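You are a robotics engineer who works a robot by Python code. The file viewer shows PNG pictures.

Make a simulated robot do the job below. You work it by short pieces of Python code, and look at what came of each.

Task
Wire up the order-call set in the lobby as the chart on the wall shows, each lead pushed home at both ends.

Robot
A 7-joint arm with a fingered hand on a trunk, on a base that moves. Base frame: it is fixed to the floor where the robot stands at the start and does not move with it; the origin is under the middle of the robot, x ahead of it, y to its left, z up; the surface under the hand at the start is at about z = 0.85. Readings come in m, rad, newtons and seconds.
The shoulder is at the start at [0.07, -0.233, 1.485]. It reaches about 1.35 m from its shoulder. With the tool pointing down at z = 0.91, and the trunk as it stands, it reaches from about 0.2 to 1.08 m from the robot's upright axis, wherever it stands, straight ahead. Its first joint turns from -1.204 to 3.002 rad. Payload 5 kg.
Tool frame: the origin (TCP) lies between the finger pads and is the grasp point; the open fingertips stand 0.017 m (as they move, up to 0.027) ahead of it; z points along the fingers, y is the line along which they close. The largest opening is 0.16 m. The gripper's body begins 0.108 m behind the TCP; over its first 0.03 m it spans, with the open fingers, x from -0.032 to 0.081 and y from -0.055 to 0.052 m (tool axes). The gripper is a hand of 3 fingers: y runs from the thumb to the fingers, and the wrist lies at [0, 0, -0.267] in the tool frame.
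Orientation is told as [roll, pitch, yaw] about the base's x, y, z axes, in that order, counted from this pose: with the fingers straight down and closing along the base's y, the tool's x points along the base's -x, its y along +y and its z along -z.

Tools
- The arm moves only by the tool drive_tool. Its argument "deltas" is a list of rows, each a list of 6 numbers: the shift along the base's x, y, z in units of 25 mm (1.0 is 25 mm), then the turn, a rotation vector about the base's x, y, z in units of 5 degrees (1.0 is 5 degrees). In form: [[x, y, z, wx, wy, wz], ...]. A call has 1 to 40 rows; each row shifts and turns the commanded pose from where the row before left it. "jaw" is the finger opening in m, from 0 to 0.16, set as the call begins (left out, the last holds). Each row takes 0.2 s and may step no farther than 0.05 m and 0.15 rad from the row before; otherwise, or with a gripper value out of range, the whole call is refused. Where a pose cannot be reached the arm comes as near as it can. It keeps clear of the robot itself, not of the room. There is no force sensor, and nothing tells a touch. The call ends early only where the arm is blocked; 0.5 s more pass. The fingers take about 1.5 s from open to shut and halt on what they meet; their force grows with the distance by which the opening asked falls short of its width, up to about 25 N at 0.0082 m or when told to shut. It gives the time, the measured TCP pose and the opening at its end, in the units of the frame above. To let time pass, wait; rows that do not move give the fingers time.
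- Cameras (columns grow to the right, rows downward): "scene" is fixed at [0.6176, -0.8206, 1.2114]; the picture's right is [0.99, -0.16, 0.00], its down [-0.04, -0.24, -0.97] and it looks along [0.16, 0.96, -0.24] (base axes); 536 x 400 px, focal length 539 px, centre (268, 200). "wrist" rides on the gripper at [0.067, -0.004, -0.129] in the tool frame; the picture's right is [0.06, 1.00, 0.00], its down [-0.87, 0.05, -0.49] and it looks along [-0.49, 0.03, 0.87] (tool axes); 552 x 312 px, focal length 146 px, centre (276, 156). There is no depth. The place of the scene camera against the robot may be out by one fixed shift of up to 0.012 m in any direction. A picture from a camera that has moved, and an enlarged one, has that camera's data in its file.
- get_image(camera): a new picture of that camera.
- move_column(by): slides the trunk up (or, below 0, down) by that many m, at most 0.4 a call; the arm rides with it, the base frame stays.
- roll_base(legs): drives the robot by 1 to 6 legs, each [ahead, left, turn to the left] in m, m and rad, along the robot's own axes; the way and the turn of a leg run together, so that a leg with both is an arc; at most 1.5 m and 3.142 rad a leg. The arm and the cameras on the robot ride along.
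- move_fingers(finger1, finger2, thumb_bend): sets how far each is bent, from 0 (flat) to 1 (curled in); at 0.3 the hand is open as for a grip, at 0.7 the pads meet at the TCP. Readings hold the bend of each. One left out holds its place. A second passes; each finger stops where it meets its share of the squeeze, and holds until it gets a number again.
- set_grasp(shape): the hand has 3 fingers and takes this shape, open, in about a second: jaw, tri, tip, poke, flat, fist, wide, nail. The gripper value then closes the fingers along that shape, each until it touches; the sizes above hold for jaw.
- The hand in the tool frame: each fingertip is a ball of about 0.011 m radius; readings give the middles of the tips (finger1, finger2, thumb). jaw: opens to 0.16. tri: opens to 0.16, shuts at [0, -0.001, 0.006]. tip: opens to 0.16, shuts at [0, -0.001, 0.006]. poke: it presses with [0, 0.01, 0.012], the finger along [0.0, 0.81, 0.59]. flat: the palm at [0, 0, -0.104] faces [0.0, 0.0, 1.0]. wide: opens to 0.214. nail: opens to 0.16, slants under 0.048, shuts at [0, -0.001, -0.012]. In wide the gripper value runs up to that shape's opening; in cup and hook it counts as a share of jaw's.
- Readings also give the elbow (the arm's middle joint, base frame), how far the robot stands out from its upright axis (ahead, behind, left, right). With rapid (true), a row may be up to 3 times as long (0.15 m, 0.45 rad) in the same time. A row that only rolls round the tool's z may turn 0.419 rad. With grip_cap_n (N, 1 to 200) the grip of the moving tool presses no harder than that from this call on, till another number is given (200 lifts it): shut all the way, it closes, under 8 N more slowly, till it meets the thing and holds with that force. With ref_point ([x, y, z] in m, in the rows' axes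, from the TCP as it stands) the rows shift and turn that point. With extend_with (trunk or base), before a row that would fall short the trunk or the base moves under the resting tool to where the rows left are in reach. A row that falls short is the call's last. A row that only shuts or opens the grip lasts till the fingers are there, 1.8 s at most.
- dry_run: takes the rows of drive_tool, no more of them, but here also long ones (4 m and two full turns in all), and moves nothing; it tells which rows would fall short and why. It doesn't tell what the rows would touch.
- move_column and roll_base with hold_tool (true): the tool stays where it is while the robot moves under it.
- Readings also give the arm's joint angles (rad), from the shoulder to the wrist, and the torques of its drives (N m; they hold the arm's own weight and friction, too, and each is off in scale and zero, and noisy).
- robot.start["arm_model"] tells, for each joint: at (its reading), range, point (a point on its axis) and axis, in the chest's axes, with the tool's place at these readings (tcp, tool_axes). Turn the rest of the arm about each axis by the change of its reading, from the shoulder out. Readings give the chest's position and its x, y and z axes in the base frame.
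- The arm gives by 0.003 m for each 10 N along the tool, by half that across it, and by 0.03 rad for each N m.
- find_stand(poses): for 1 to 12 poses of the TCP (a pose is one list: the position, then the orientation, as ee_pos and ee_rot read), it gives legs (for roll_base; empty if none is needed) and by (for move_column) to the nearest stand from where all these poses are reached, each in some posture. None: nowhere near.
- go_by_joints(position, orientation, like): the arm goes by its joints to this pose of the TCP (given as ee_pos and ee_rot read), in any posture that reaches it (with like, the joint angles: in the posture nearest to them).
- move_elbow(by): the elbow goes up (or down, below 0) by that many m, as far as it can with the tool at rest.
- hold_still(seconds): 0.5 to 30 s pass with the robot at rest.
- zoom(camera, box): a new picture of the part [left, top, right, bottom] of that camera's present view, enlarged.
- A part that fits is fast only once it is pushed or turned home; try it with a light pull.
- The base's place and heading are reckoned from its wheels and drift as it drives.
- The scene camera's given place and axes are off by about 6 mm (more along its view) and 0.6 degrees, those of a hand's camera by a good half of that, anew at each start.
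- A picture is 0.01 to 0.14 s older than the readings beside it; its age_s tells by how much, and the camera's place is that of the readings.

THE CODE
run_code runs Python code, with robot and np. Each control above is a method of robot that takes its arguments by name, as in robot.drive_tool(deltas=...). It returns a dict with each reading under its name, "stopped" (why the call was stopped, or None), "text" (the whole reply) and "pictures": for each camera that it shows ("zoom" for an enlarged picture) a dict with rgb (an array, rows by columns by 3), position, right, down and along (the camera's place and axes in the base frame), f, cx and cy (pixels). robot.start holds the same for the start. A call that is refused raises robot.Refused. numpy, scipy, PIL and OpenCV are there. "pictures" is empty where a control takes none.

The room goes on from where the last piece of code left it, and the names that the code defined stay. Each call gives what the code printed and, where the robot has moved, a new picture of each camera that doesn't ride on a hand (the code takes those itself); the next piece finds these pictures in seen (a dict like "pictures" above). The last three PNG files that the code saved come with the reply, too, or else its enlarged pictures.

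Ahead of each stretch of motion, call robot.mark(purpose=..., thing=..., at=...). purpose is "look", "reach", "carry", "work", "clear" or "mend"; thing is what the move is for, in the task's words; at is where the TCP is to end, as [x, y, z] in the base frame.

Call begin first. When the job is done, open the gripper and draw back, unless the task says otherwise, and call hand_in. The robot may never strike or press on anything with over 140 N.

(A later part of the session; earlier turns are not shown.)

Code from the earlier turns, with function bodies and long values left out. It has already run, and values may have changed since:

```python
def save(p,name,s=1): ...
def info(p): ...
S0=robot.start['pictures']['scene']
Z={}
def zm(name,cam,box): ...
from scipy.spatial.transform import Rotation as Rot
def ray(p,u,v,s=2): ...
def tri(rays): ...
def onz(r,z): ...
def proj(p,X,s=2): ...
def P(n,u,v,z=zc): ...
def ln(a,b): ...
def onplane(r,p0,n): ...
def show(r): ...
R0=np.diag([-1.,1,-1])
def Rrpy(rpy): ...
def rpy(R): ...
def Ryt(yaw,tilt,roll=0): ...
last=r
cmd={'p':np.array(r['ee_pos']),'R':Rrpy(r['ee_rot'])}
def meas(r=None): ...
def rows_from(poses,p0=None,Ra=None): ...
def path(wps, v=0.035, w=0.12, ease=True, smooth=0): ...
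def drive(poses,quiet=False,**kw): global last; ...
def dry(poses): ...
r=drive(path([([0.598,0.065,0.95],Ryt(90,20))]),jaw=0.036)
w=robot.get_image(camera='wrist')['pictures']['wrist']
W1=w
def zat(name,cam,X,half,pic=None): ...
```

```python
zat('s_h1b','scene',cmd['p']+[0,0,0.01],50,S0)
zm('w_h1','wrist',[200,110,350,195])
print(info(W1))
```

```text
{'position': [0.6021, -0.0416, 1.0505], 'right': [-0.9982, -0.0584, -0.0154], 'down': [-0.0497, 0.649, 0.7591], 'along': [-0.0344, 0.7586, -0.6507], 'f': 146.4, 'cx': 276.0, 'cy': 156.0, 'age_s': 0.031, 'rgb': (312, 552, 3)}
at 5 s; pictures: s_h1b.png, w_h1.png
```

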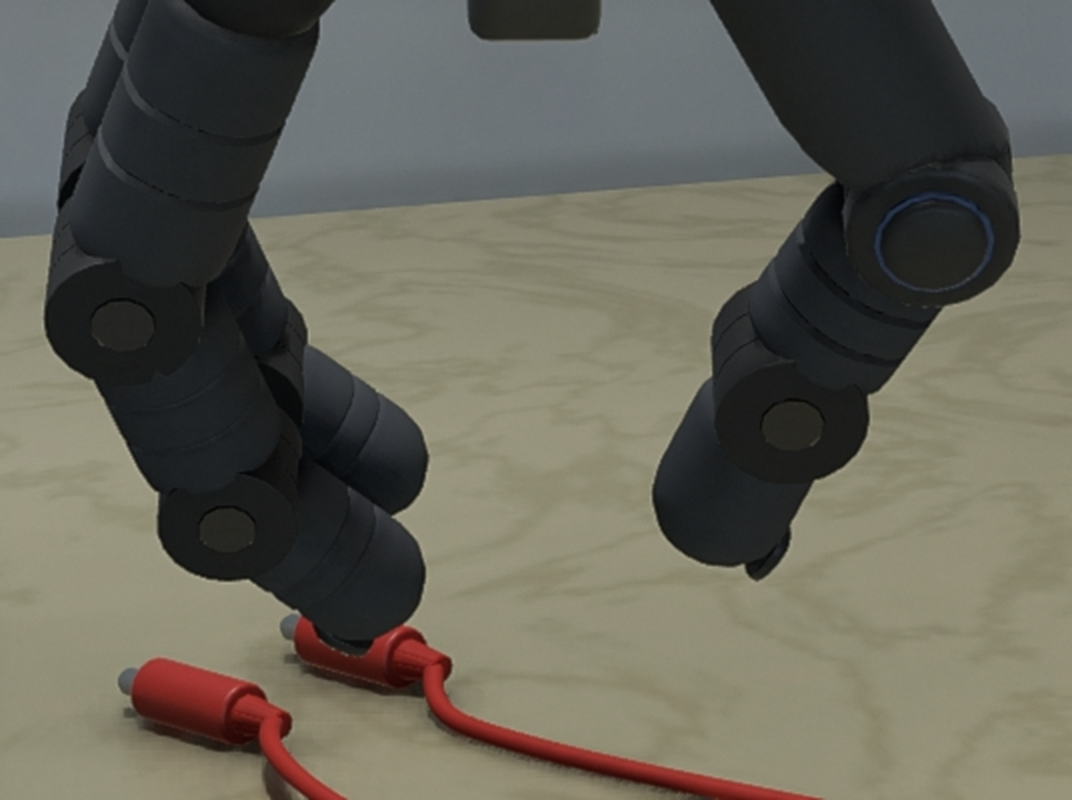

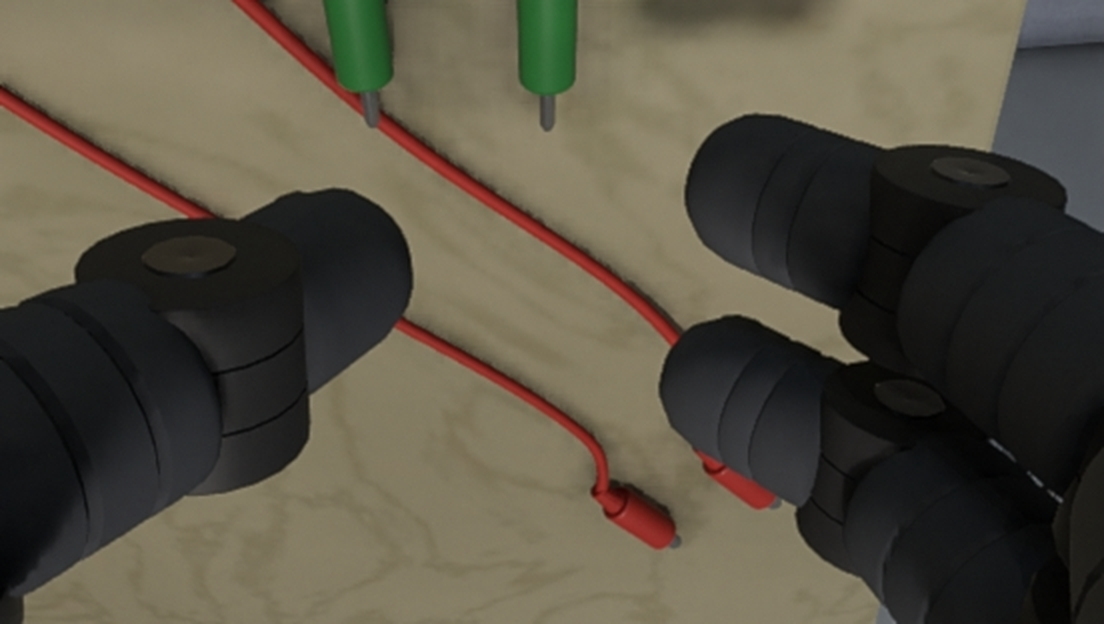

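```python
p,R=meas()
def totool(r,p=p,R=R): return R.T@(r[0]-p),R.T@r[1]
ex=np.array([1.,0,0])
for nm,(u,v,x) in {'f1PIP':(123,324,.028),'f1DIP':(227,528,.027),'f1tip':(362,575,.015),'f1nail':(368,650,.015),'f1MCP':(270,-20,.015),'thPIP':(935,243,.016),'thDIP':(792,425,.013),'thtip':(722,497,0),'thnail':(757,578,0),'f2tip':(368,455,-.015)}.items():
    print(nm,onplane(totool(ray(Z['s_h1b'],u,v)),ex*x,ex)*1000)
for nm,(u,v,x) in {'f1MCP':(415,290,.015),'thMCP':(640,260,0)}.items():
    print(nm,onplane(totool(ray(Z['s_h1'],u,v)),ex*x,ex)*1000)
for nm,(u,v,x) in {'f1DIP':(970,171,.027),'thDIP':(188,256,.013),'f2DIP':(908,397,-.003),'f1tip':(762,190,.015),'f2tip':(728,383,-.015),'thtip':(335,268,0)}.items():
    print('w',nm,onplane(totool(ray(Z['w_h1'],u,v)),ex*x,ex)*1000)
for a,b in [((227,528),(970,171)),((792,425),(188,256))]:
    x,e=tri([ray(Z['s_h1b'],*a),ray(Z['w_h1'],*b)]); print(R.T@(x-p)*1000,e)
# plugs from two wrist views
for nm,a,b in [('g1tip',(281,376),(610,462)),('g2tip',(299,511),(392,458)),('g1tail',(123,374),(610,200)),('g2tail',(151,509),(352,197))]:
    print(nm,tri([ray(Z['w_red'],*a),ray(Z['w_g1'],*b)]))
```

```text
f1PIP [ 28.      57.5899 -47.4031]
f1DIP [27.     45.2106 -8.2782]
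f1tip [15.     26.3989 10.9946]
f1nail [15.     26.2652 25.8586]
f1MCP [ 15.      33.6782 -98.2332]
thPIP [ 16.     -62.3897 -48.5897]
thDIP [ 13.     -40.4345 -13.1608]
thtip [  0.     -29.5879   9.9956]
thnail [  0.     -34.8423  26.5572]
f2tip [-15.      26.0113   9.9379]
f1MCP [ 15.      34.6629 -99.5868]
thMCP [  0.     -36.9172 -99.5502]
w f1DIP [ 27.      44.9949 -14.4632]
w thDIP [ 13.     -43.9539 -19.0991]
w f2DIP [ -3.      44.1374 -15.6871]
w f1tip [15.     26.4045  7.0705]
w f2tip [-15.      25.6168   5.1535]
w thtip [  0.     -32.2801   6.158 ]
[25.2283 46.4536 -7.8085] [0.001315964245414896, 0.0013159642454148752]
[ 12.1376 -42.8043 -14.3868] [0.0028038743308110006, 0.0028038743308107473]
g1tip (array([0.5969, 0.111 , 0.8586]), [0.002007469643824883, 0.002007469643824865])
g2tip (array([0.6359, 0.1126, 0.859 ]), [0.0018918194018321957, 0.001891819401832232])
g1tail (array([0.5994, 0.0615, 0.8586]), [0.0019362202377693639, 0.0019362202377690664])
g2tail (array([0.6384, 0.0638, 0.8585]), [0.001879247388999681, 0.0018792473889994662])
at 5 s; pictures: none, as the robot has not moved
```

```python
robot.mark(purpose='reach',thing='green lead',at=[0.5965,0.0815,0.87])
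r=robot.move_fingers(finger1=1.0); last=r; show(r)
w=robot.get_image(camera='wrist')['pictures']['wrist']; W2=w; save(w,'w2.png',2)
zat('s_h2','scene',cmd['p']+[0,0,0.03],70,S0)
```

```text
stopped None; clock 6.6; ee_pos [0.5968, 0.0669, 0.9505]; ee_rot [0.006, -0.349, 1.57]; finger_gap 0.0155; shape fingers; bend [0.85, 0.61, 0.61]; fingertips [[0.0145, -0.0167, -0.0193], [-0.0143, 0.0284, 0.0062], [0.0, -0.0291, 0.0053]]; joint angles [1.688, 0.38, -2.18, 2.032, -0.663, -0.134, -0.042]; joint torques [50.39, -0.33, 15.07, 1.21, 1.66, -0.3, 0.08]; elbow [0.6031, -0.4117, 1.5258]; trunk travel left (down, up) [-0.875, 0.065];
at 7 s; pictures: scene, w2.png, s_h2.png
```

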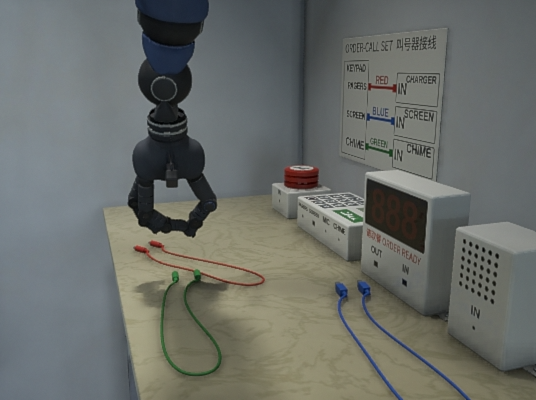

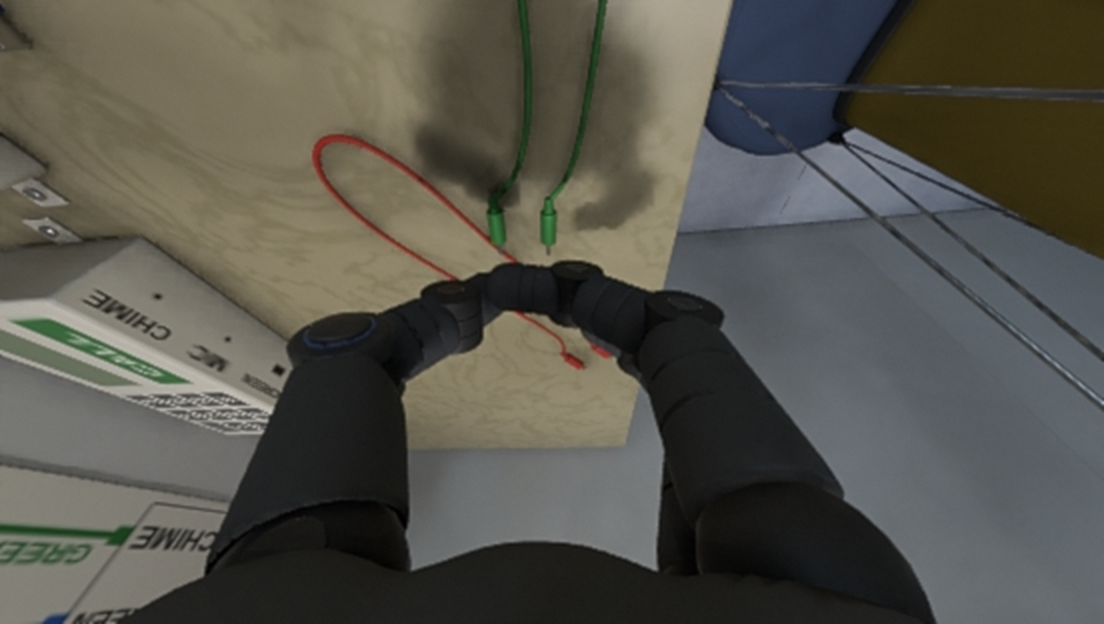

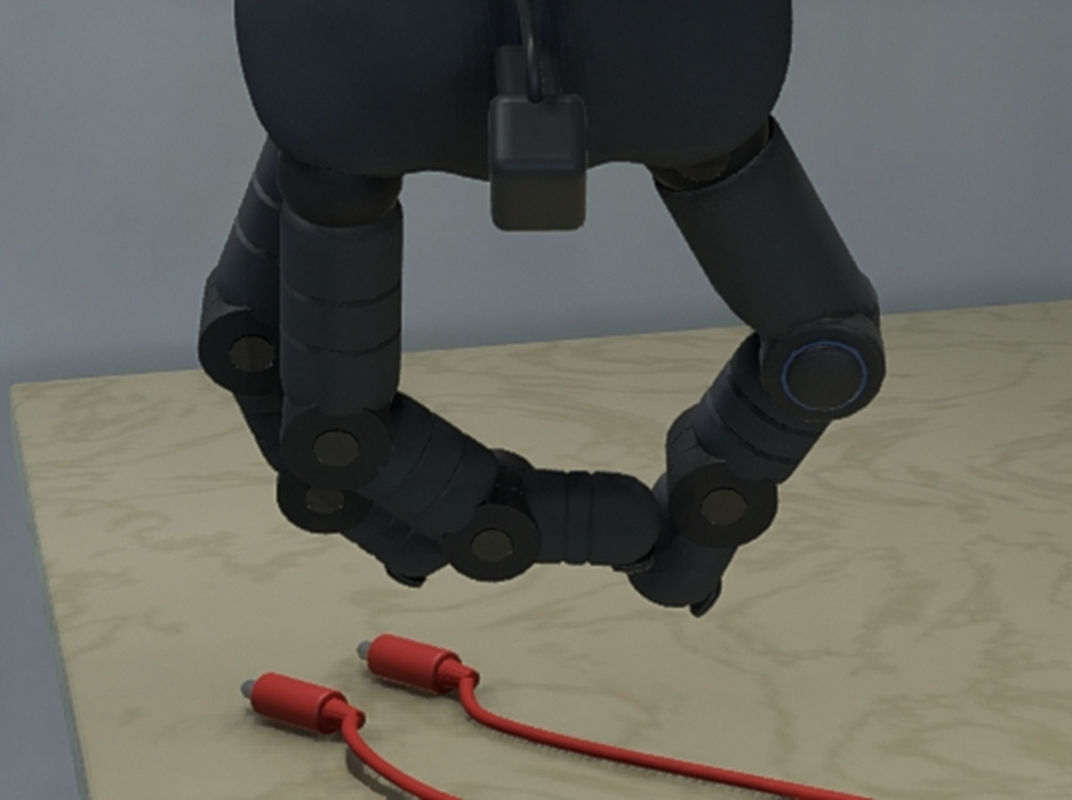

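```python
g=robot.get_image(camera='wrist'); print(g['text']); print(g.keys()); w=g['pictures']['wrist']; save(w,'w2.png',2)
zat('s_h2','scene',cmd['p']+[0,0,0.03],70,S0)
```

```text
taken
dict_keys(['stopped', 'text', 'taken', 'pictures'])
at 7 s; pictures: w2.png, s_h2.png
```

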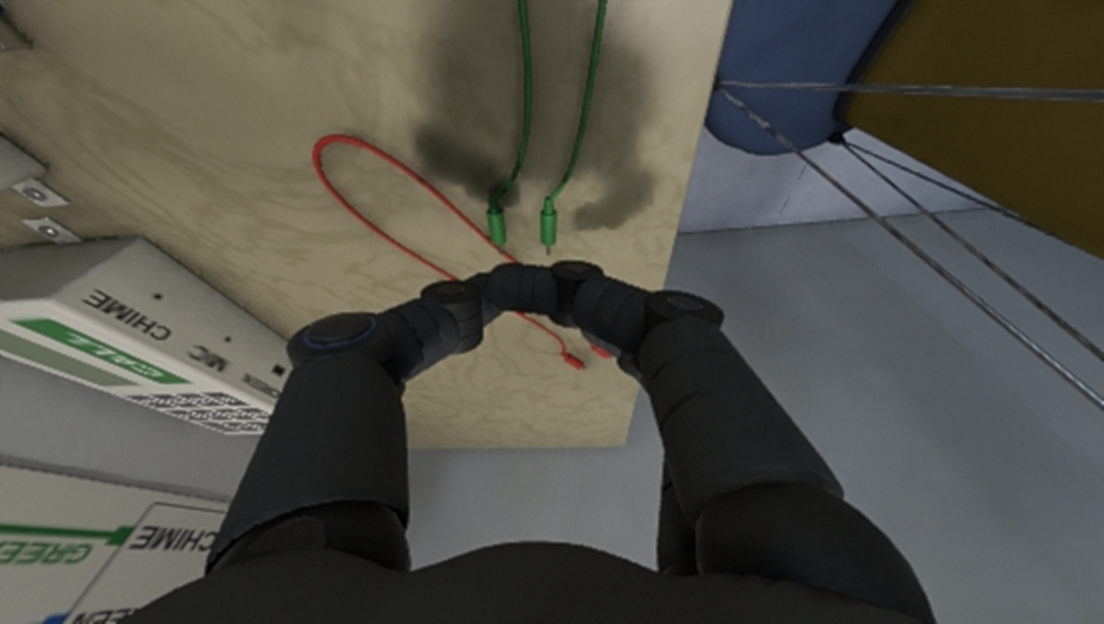

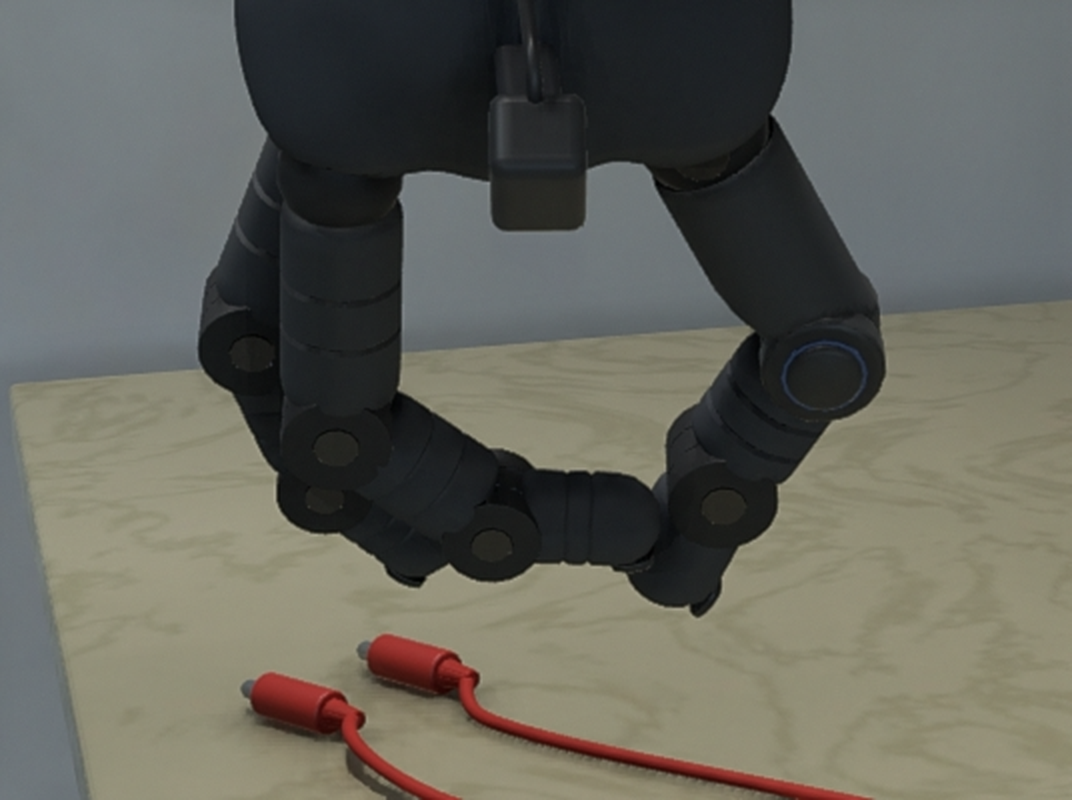

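```python
robot.mark(purpose='reach',thing='green lead',at=[0.5965,0.0815,0.87])
r=robot.set_grasp(shape='poke'); last=r; show(r)
w=robot.get_image(camera='wrist')['pictures']['wrist']; W2=w; save(w,'w2.png',2)
zat('s_h2','scene',cmd['p']+[0,0,0.03],70,S0)
```

```text
stopped None; clock 8.2; ee_pos [0.5968, 0.0668, 0.9506]; ee_rot [0.006, -0.349, 1.57]; finger_gap 0.0002; shape poke; bend [0.74, 0.66, 1.0]; fingertips [[0.015, 0.0165, -0.0198], [-0.0143, 0.0314, -0.0171], [0.0003, 0.0305, -0.0137]]; joint angles [1.688, 0.38, -2.18, 2.032, -0.663, -0.134, -0.042]; joint torques [49.69, -0.2, 15.57, -0.35, 1.53, 0.12, 0.39]; elbow [0.6031, -0.4117, 1.5258]; trunk travel left (down, up) [-0.875, 0.065];
at 8 s; pictures: scene, w2.png, s_h2.png
```

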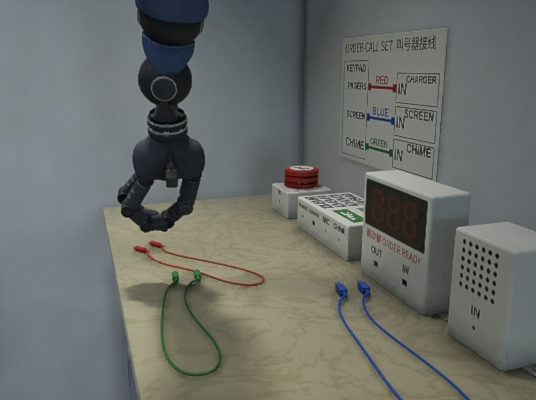

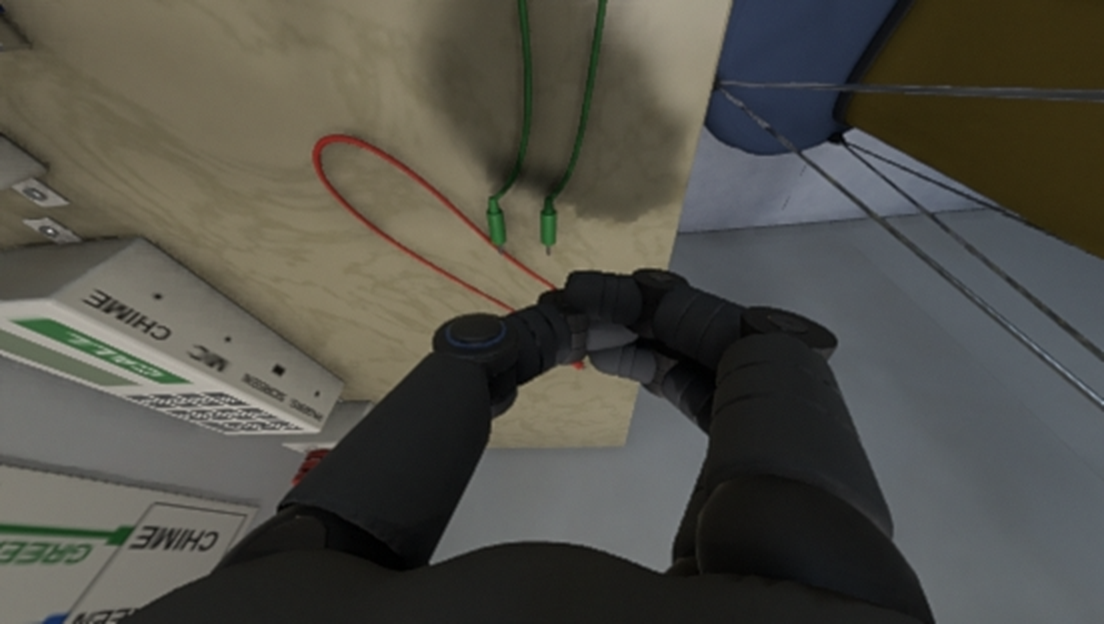

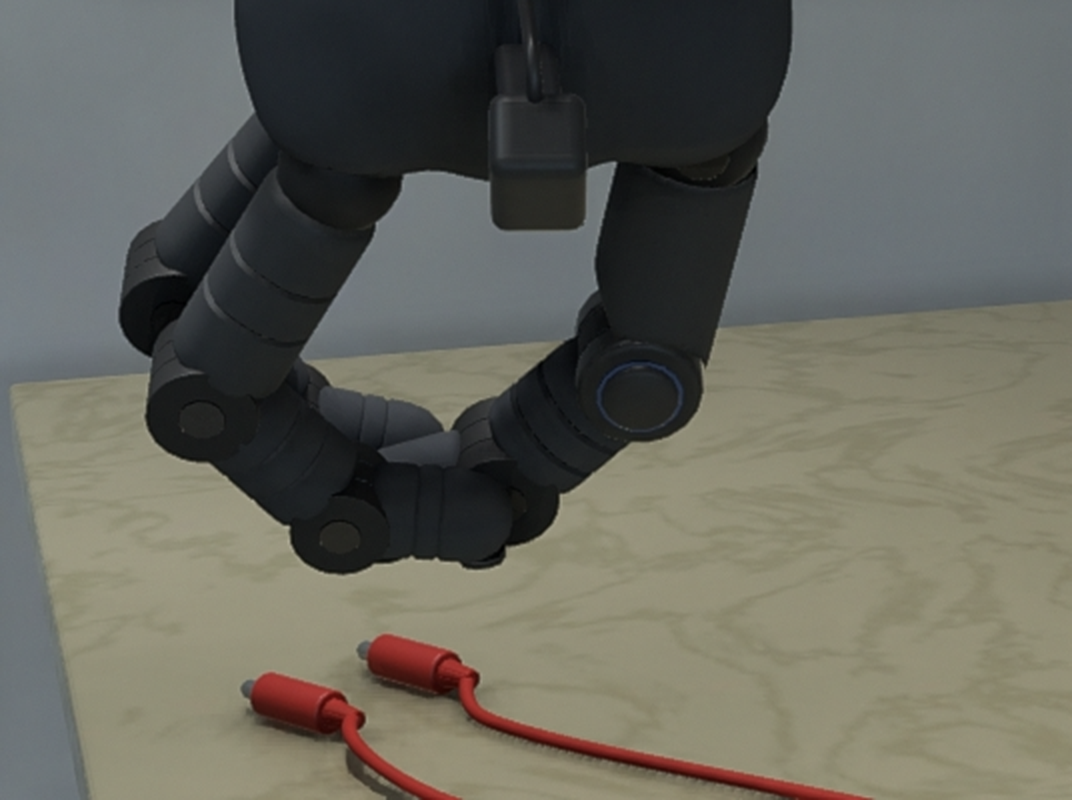

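```python
robot.mark(purpose='reach',thing='green lead',at=[0.5965,0.0815,0.87])
r=robot.move_fingers(finger2=0.645,thumb_bend=0.655); last=r; show(r)
w=robot.get_image(camera='wrist')['pictures']['wrist']; W2=w; save(w,'w2.png',2)
zat('s_h2','scene',cmd['p']+[0,0,0.03],70,S0)
```

```text
stopped None; clock 9.5; ee_pos [0.5967, 0.0669, 0.9505]; ee_rot [0.006, -0.349, 1.57]; finger_gap 0.0064; shape fingers; bend [0.76, 0.7, 1.0]; fingertips [[0.0148, 0.0113, -0.0227], [-0.016, 0.0243, -0.0148], [0.0006, 0.0274, -0.0171]]; joint angles [1.688, 0.38, -2.18, 2.032, -0.663, -0.134, -0.042]; joint torques [50.76, -0.09, 17.76, 1.24, 1.54, -0.05, 0.2]; elbow [0.6031, -0.4117, 1.5258]; trunk travel left (down, up) [-0.875, 0.065];
at 9 s; pictures: scene, w2.png, s_h2.png
```

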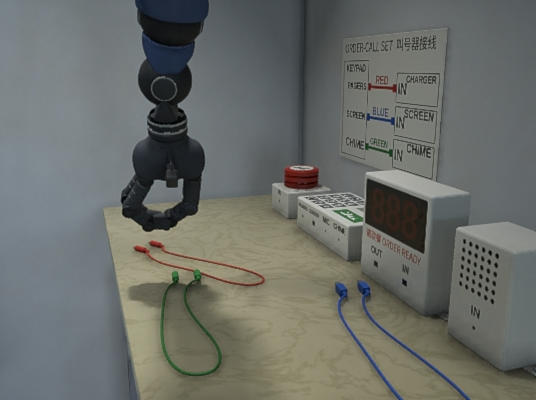

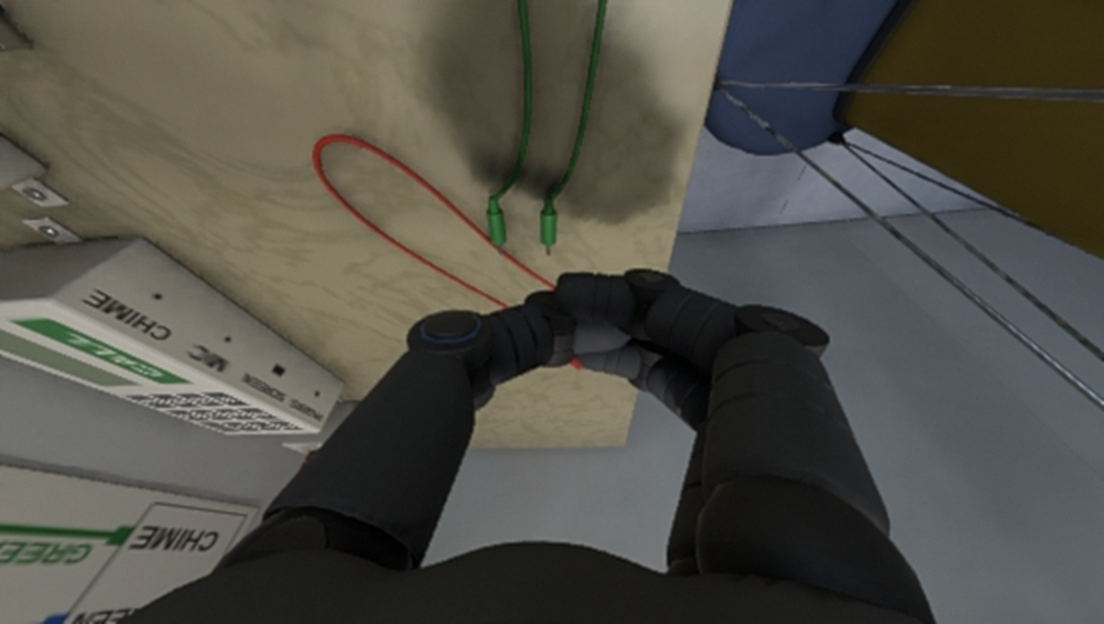

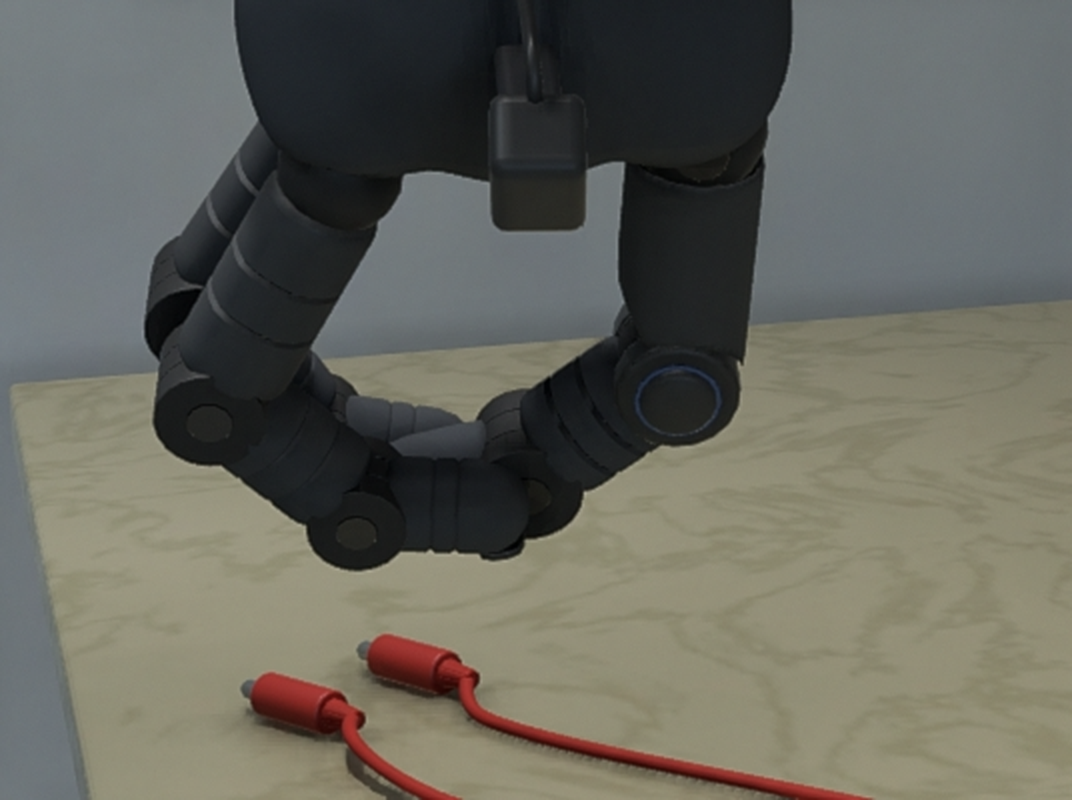

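```python
print(r['text'])
zm('w_h2','wrist',[240,120,350,205])
zat('s_h2','scene',cmd['p']+[-0.02,0,0.02],40,S0)
```

```text
clock: 9.5
ee_pos: [0.5967, 0.0669, 0.9505]
ee_rot: [0.006, -0.349, 1.57]
finger_gap: 0.0064
shape: fingers
bend: [0.76, 0.7, 1.0]
fingertips: [[0.0148, 0.0113, -0.0227], [-0.016, 0.0243, -0.0148], [0.0006, 0.0274, -0.0171]]
joint angles: [1.688, 0.38, -2.18, 2.032, -0.663, -0.134, -0.042]
joint torques: [50.76, -0.09, 17.76, 1.24, 1.54, -0.05, 0.2]
elbow: [0.6031, -0.4117, 1.5258]
trunk travel left (down, up): [-0.875, 0.065]
robot x, y, heading: [-0.0001, -0.0002, -0.001]
stands out: [0.685, 0.28, 0.28, 0.509]
chest position: [0.0072, -0.0031, 1.4806]
chest axes: [[1.0, 0.0, -0.0047], [0.0, 1.0, 0.0027], [0.0047, -0.0027, 1.0]]
at 9 s; pictures: w_h2.png, s_h2.png
```

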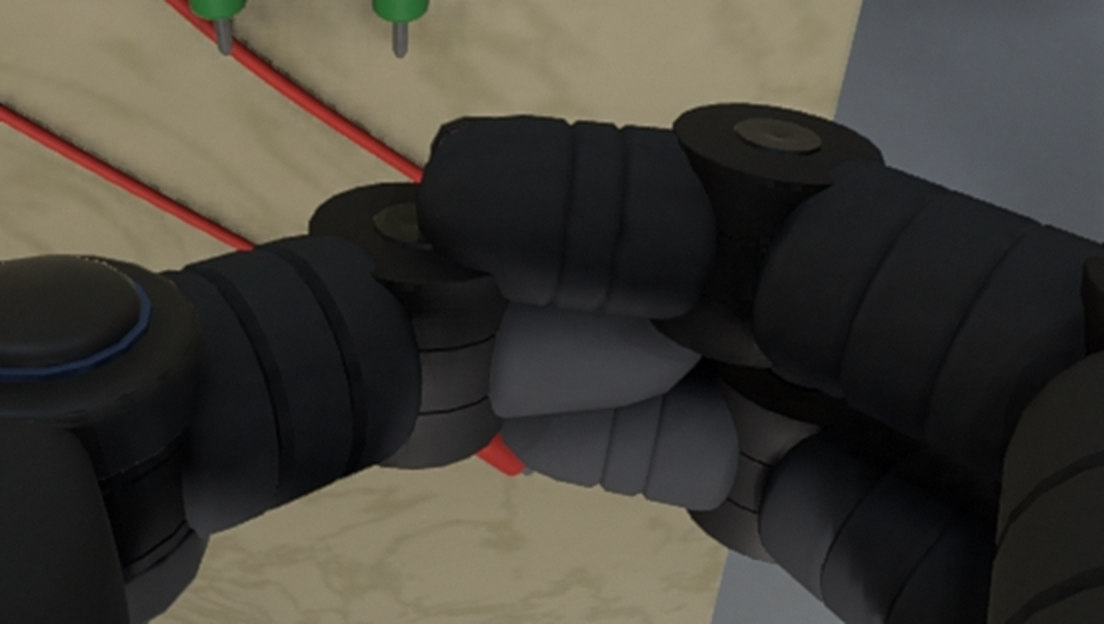

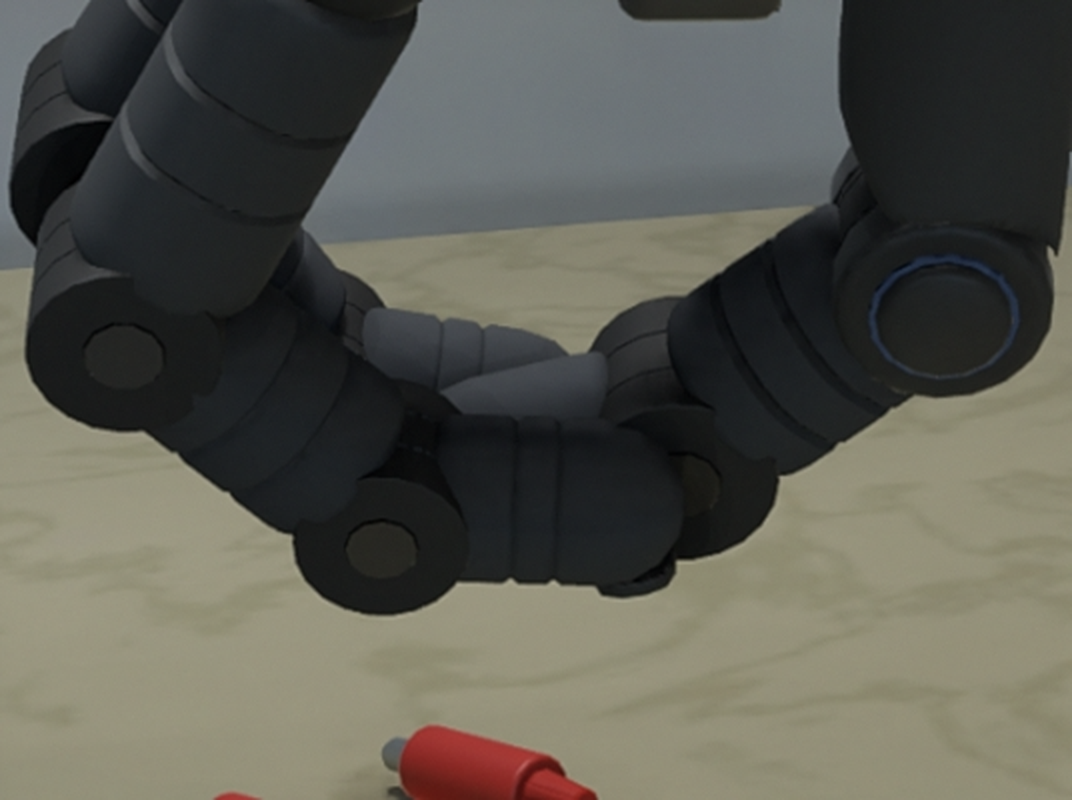

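```python
robot.mark(purpose='mend',thing='fingers, for the green lead',at=[0.5967,0.0669,0.9505])
r=robot.move_fingers(finger2=0.55,thumb_bend=0.6); last=r; show(r)
zat('s_h2','scene',cmd['p']+[0,0,0.03],70,S0)
```

```text
stopped None; clock 10.6; ee_pos [0.5967, 0.0669, 0.9505]; ee_rot [0.006, -0.349, 1.57]; finger_gap 0.0058; shape fingers; bend [0.77, 0.71, 0.97]; fingertips [[0.0154, 0.0098, -0.0235], [-0.0155, 0.0212, -0.015], [-0.0001, 0.0235, -0.0179]]; joint angles [1.688, 0.38, -2.18, 2.032, -0.663, -0.134, -0.042]; joint torques [50.35, 1.05, 15.12, 1.34, 1.65, -0.17, 0.23]; elbow [0.6031, -0.4117, 1.5258]; trunk travel left (down, up) [-0.875, 0.065];
at 11 s; pictures: scene, s_h2.png
```

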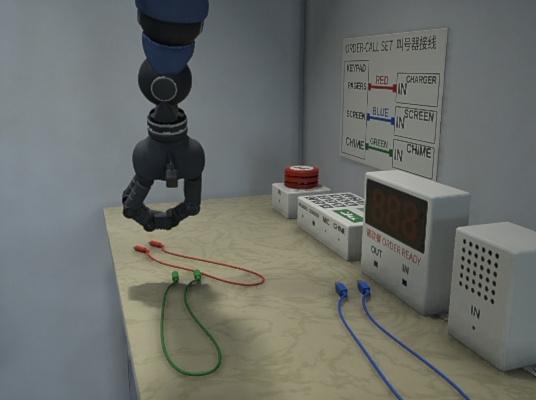

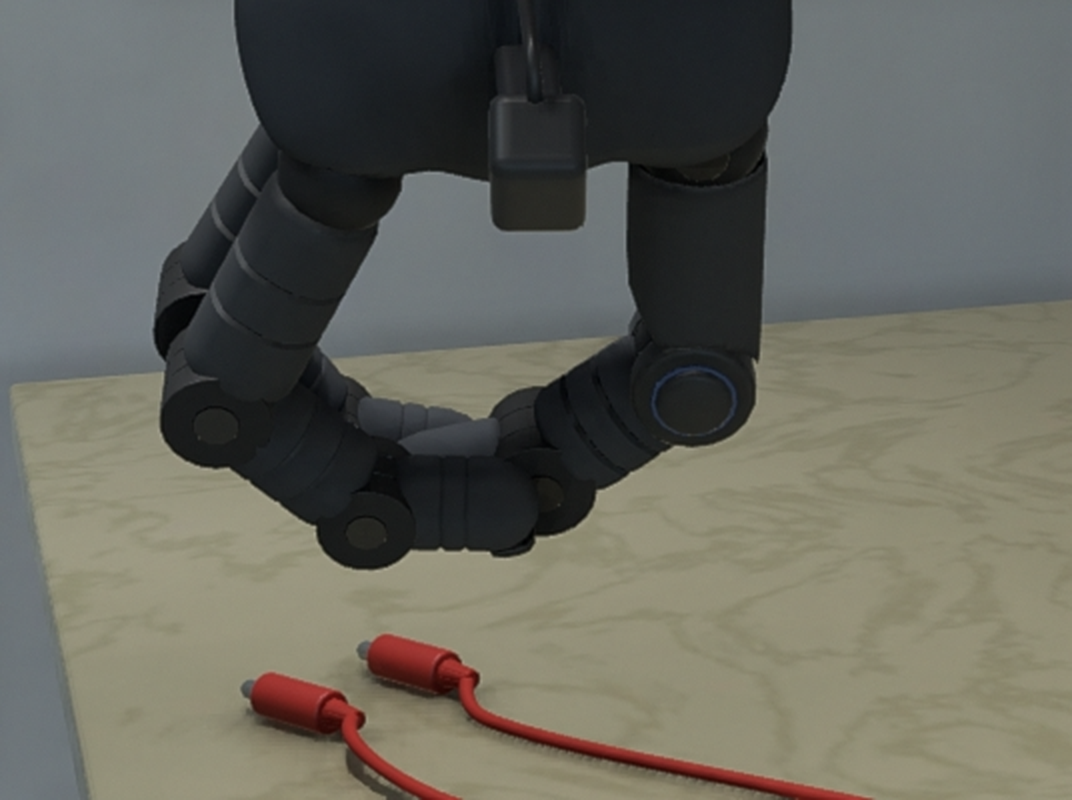

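```python
robot.mark(purpose='mend',thing='fingers, for the green lead',at=[0.5967,0.0669,0.9505])
r=robot.set_grasp(shape='nail'); last=r; show(r)
zat('s_h2','scene',cmd['p']+[0,0,0.03],70,S0)
```

```text
stopped None; clock 11.5; ee_pos [0.5967, 0.0669, 0.9505]; ee_rot [0.006, -0.349, 1.57]; finger_gap 0.0272; shape nail; bend [0.77, 0.31, 0.89]; fingertips [[0.0148, -0.0069, -0.0005], [-0.0158, 0.0881, 0.007], [0.0005, 0.0021, 0.0035]]; joint angles [1.688, 0.38, -2.18, 2.032, -0.663, -0.134, -0.042]; joint torques [52.2, -0.01, 15.88, 1.98, 1.51, -0.05, 0.51]; elbow [0.6031, -0.4117, 1.5258]; trunk travel left (down, up) [-0.875, 0.065];
at 13 s; pictures: scene, s_h2.png
```

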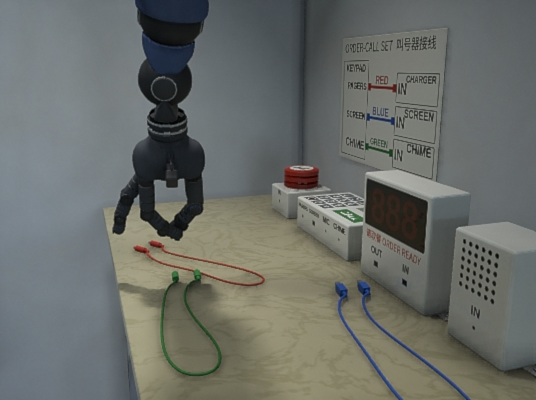

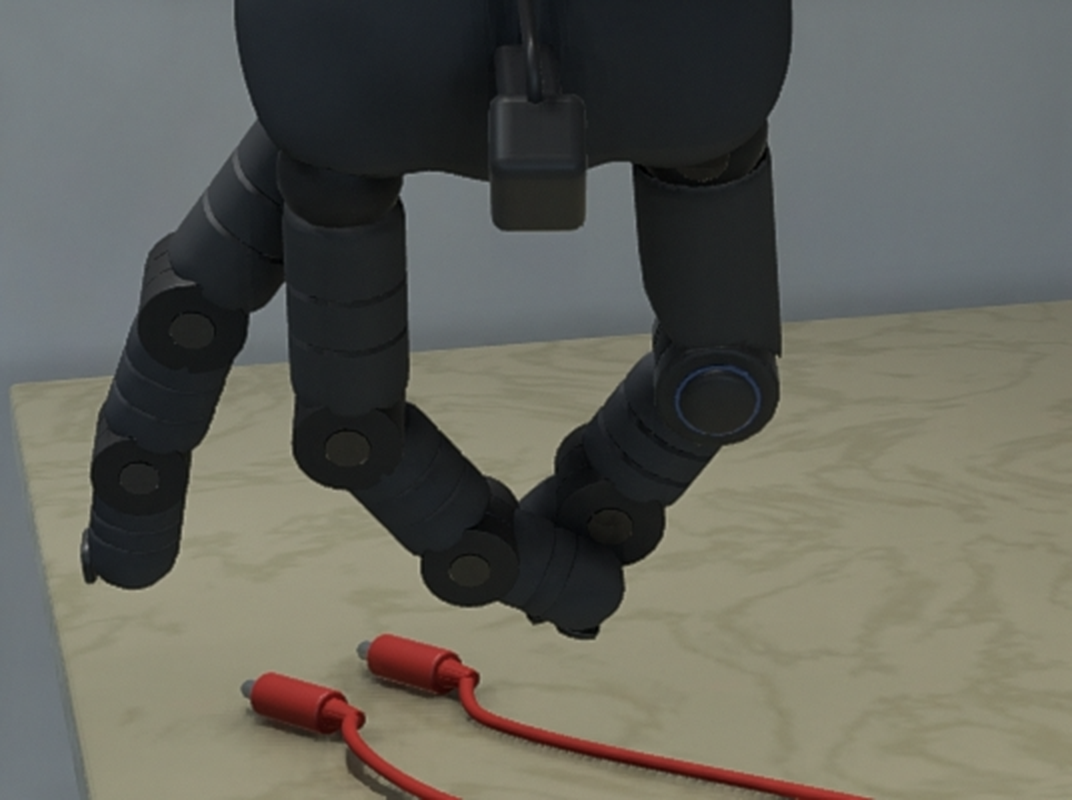

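```python
robot.mark(purpose='mend',thing='fingers, for the green lead',at=[0.5967,0.0669,0.9505])
r=robot.move_fingers(finger1=0.9); last=r; show(r)
ft=np.array(r['fingertips'])
if ft[0,2]-ft[2,2]<-0.012:
    r=robot.move_fingers(thumb_bend=0.6); last=r; show(r)
zat('s_h2','scene',cmd['p']+[0,0,0.03],70,S0)
```

```text
stopped None; clock 14.1; ee_pos [0.5968, 0.0669, 0.9505]; ee_rot [0.006, -0.349, 1.57]; finger_gap 0.004; shape fingers; bend [0.79, 0.3, 0.77]; fingertips [[0.0145, -0.0152, -0.0018], [-0.0155, 0.0908, 0.0063], [0.0003, -0.0053, 0.0032]]; joint angles [1.688, 0.38, -2.18, 2.032, -0.663, -0.134, -0.042]; joint torques [51.56, 0.0, 15.01, 3.39, 1.43, -0.11, 0.19]; elbow [0.6031, -0.4117, 1.5258]; trunk travel left (down, up) [-0.875, 0.065];
at 14 s; pictures: scene, s_h2.png
```

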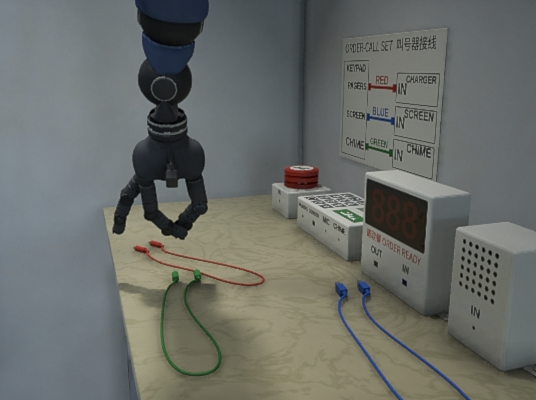

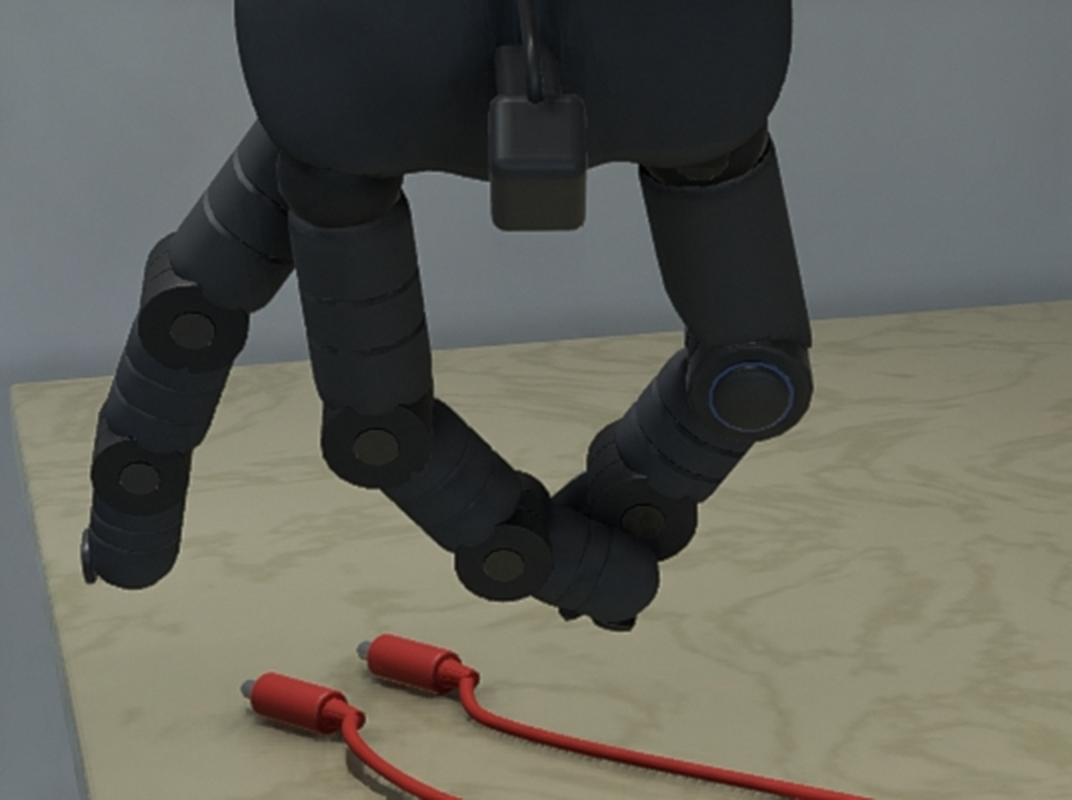

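```python
robot.mark(purpose='mend',thing='fingers, for the green lead',at=[0.5967,0.0669,0.9505])
r=robot.set_grasp(shape='wide'); last=r; show(r)
if r['bend'][0]>0.5:
    r=robot.hold_still(seconds=1.0); last=r; show(r)
zat('s_h2','scene',cmd['p']+[0,0,0.03],70,S0)
zm('w_h2','wrist',[220,120,330,205])
```

```text
stopped None; clock 15.0; ee_pos [0.5967, 0.0669, 0.9505]; ee_rot [0.006, -0.349, 1.57]; finger_gap 0.0432; shape wide; bend [0.79, 0.08, 0.76]; fingertips [[0.0151, -0.0137, -0.0019], [-0.0152, 0.1182, -0.0109], [-0.0001, -0.0049, 0.0016]]; joint angles [1.688, 0.38, -2.18, 2.032, -0.663, -0.134, -0.042]; joint torques [51.22, 0.34, 15.7, 1.35, 1.9, 0.09, 0.39]; elbow [0.6031, -0.4117, 1.5258]; trunk travel left (down, up) [-0.875, 0.065]; 
stopped None; clock 16.4; ee_pos [0.5967, 0.0669, 0.9505]; ee_rot [0.006, -0.349, 1.57]; finger_gap 0.1216; shape wide; bend [0.79, 0.08, 0.76]; fingertips [[0.0153, -0.0148, -0.0016], [-0.0147, 0.119, -0.012], [-0.0001, -0.0074, 0.0011]]; joint angles [1.688, 0.38, -2.18, 2.032, -0.663, -0.134, -0.042]; joint torques [50.76, -0.4, 15.42, 0.81, 1.69, 0.03, 0.3]; elbow [0.6031, -0.4117, 1.5258]; trunk travel left (down, up) [-0.875, 0.065];
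at 18 s; pictures: scene, s_h2.png, w_h2.png
```

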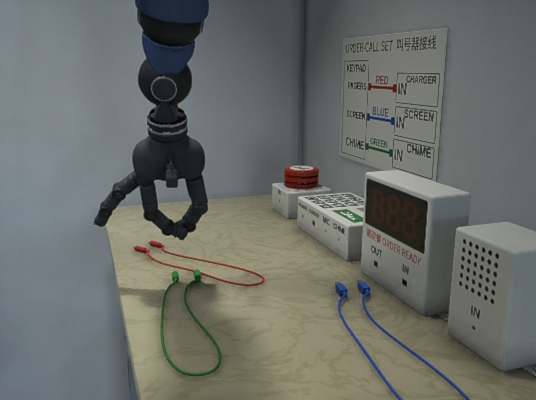

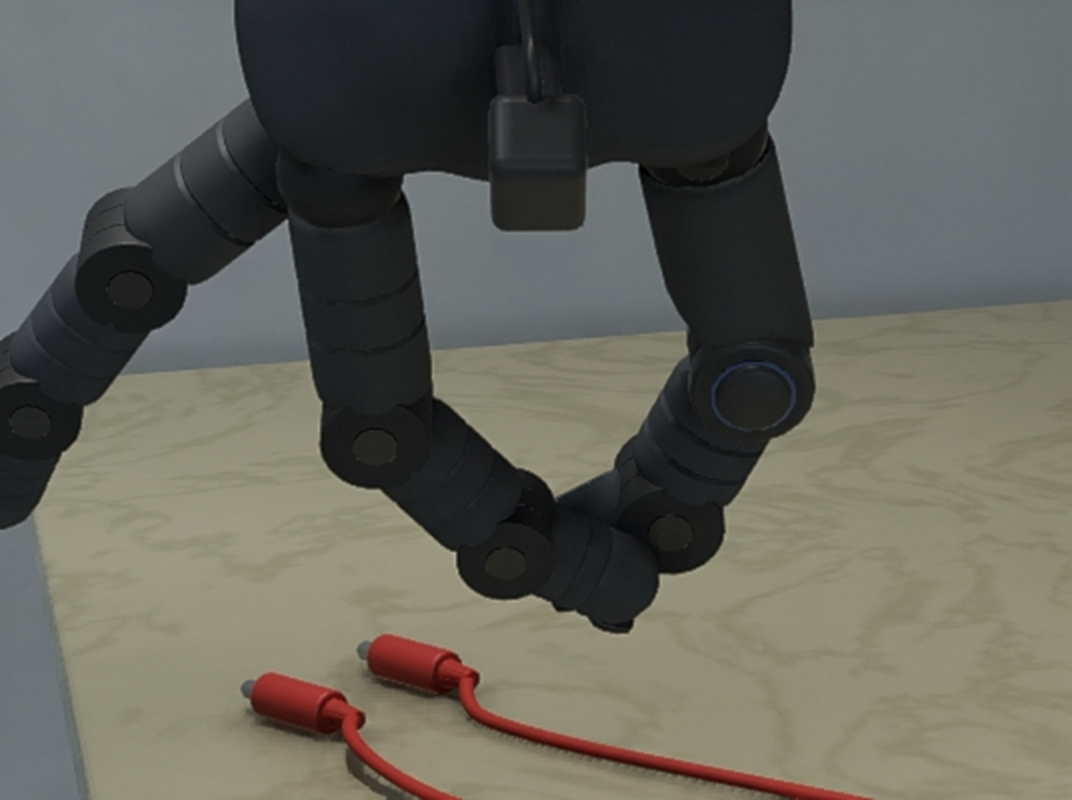

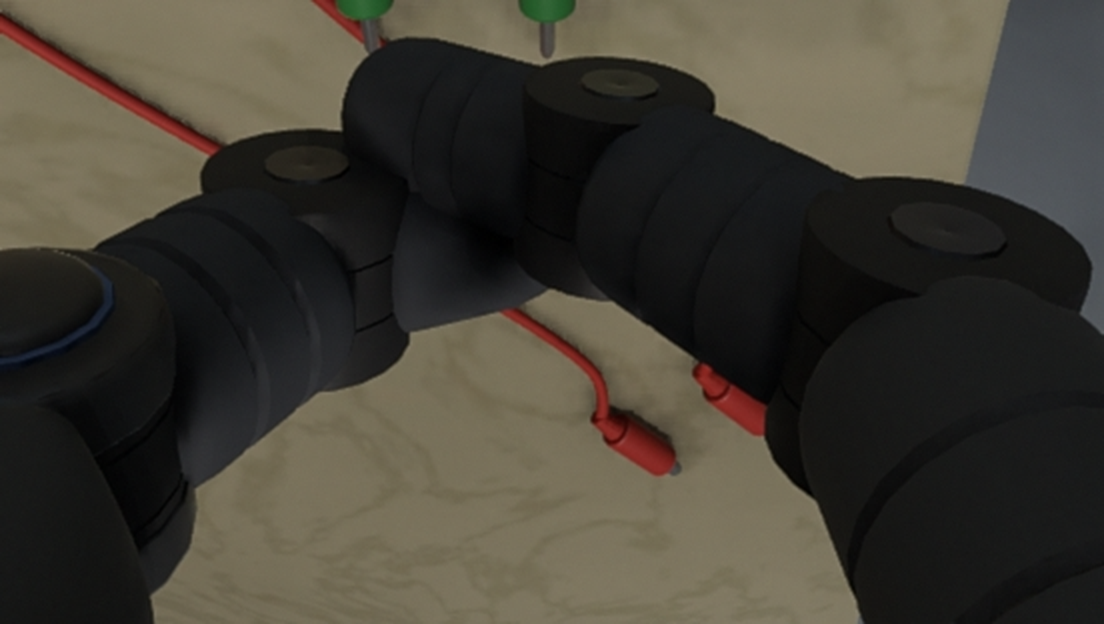

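```python
for i in range(4):
    r=robot.hold_still(seconds=1.5); last=r; ft=np.array(r['fingertips']); print(r['clock'],r['bend'],ft.tolist(),(ft[0]-ft[2])*1000)
    if r['bend'][0]<0.5: break
```

```text
22.0 [0.79, 0.08, 0.76] [[0.0153, -0.0148, -0.0016], [-0.0147, 0.119, -0.012], [-0.0001, -0.0074, 0.0011]] [15.4 -7.4 -2.7]
23.9 [0.79, 0.08, 0.76] [[0.0153, -0.0148, -0.0016], [-0.0147, 0.119, -0.012], [-0.0001, -0.0074, 0.0011]] [15.4 -7.4 -2.7]
25.8 [0.79, 0.08, 0.76] [[0.0153, -0.0148, -0.0016], [-0.0147, 0.119, -0.012], [-0.0001, -0.0074, 0.0011]] [15.4 -7.4 -2.7]
27.7 [0.79, 0.08, 0.76] [[0.0153, -0.0148, -0.0016], [-0.0147, 0.119, -0.012], [-0.0001, -0.0074, 0.0011]] [15.4 -7.4 -2.7]
at 28 s; pictures: scene
```

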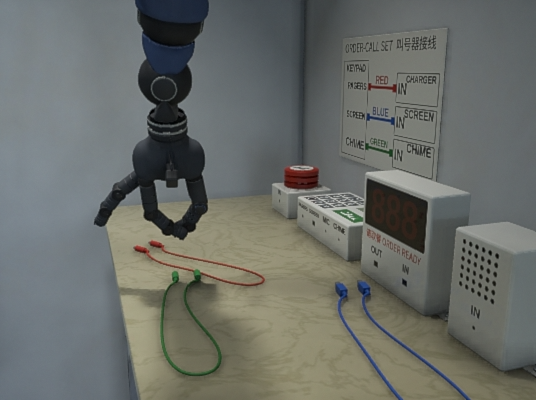

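```python
robot.mark(purpose='mend',thing='fingers, for the green lead',at=[0.5967,0.0669,0.9505])
r=robot.set_grasp(shape='flat'); last=r; show(r); ft=np.array(r['fingertips']); print((ft[0]-ft[2])*1000)
zat('s_h2','scene',cmd['p']+[0,0,0.01],45,S0)
zm('w_h2','wrist',[220,120,330,205])
```

```text
stopped None; clock 29.6; ee_pos [0.5967, 0.0669, 0.9505]; ee_rot [0.006, -0.349, 1.57]; finger_gap 0.1523; shape flat; bend [0.66, 0.58, 0.19]; fingertips [[0.0149, 0.0089, 0.0154], [-0.0148, 0.0251, 0.0196], [-0.0006, 0.0174, 0.0069]]; joint angles [1.688, 0.38, -2.18, 2.032, -0.663, -0.134, -0.042]; joint torques [51.02, 0.46, 16.08, 1.87, 1.7, 0.23, 0.37]; elbow [0.6031, -0.4117, 1.5258]; trunk travel left (down, up) [-0.875, 0.065]; 
[15.5 -8.5  8.5]
at 30 s; pictures: scene, s_h2.png, w_h2.png
```

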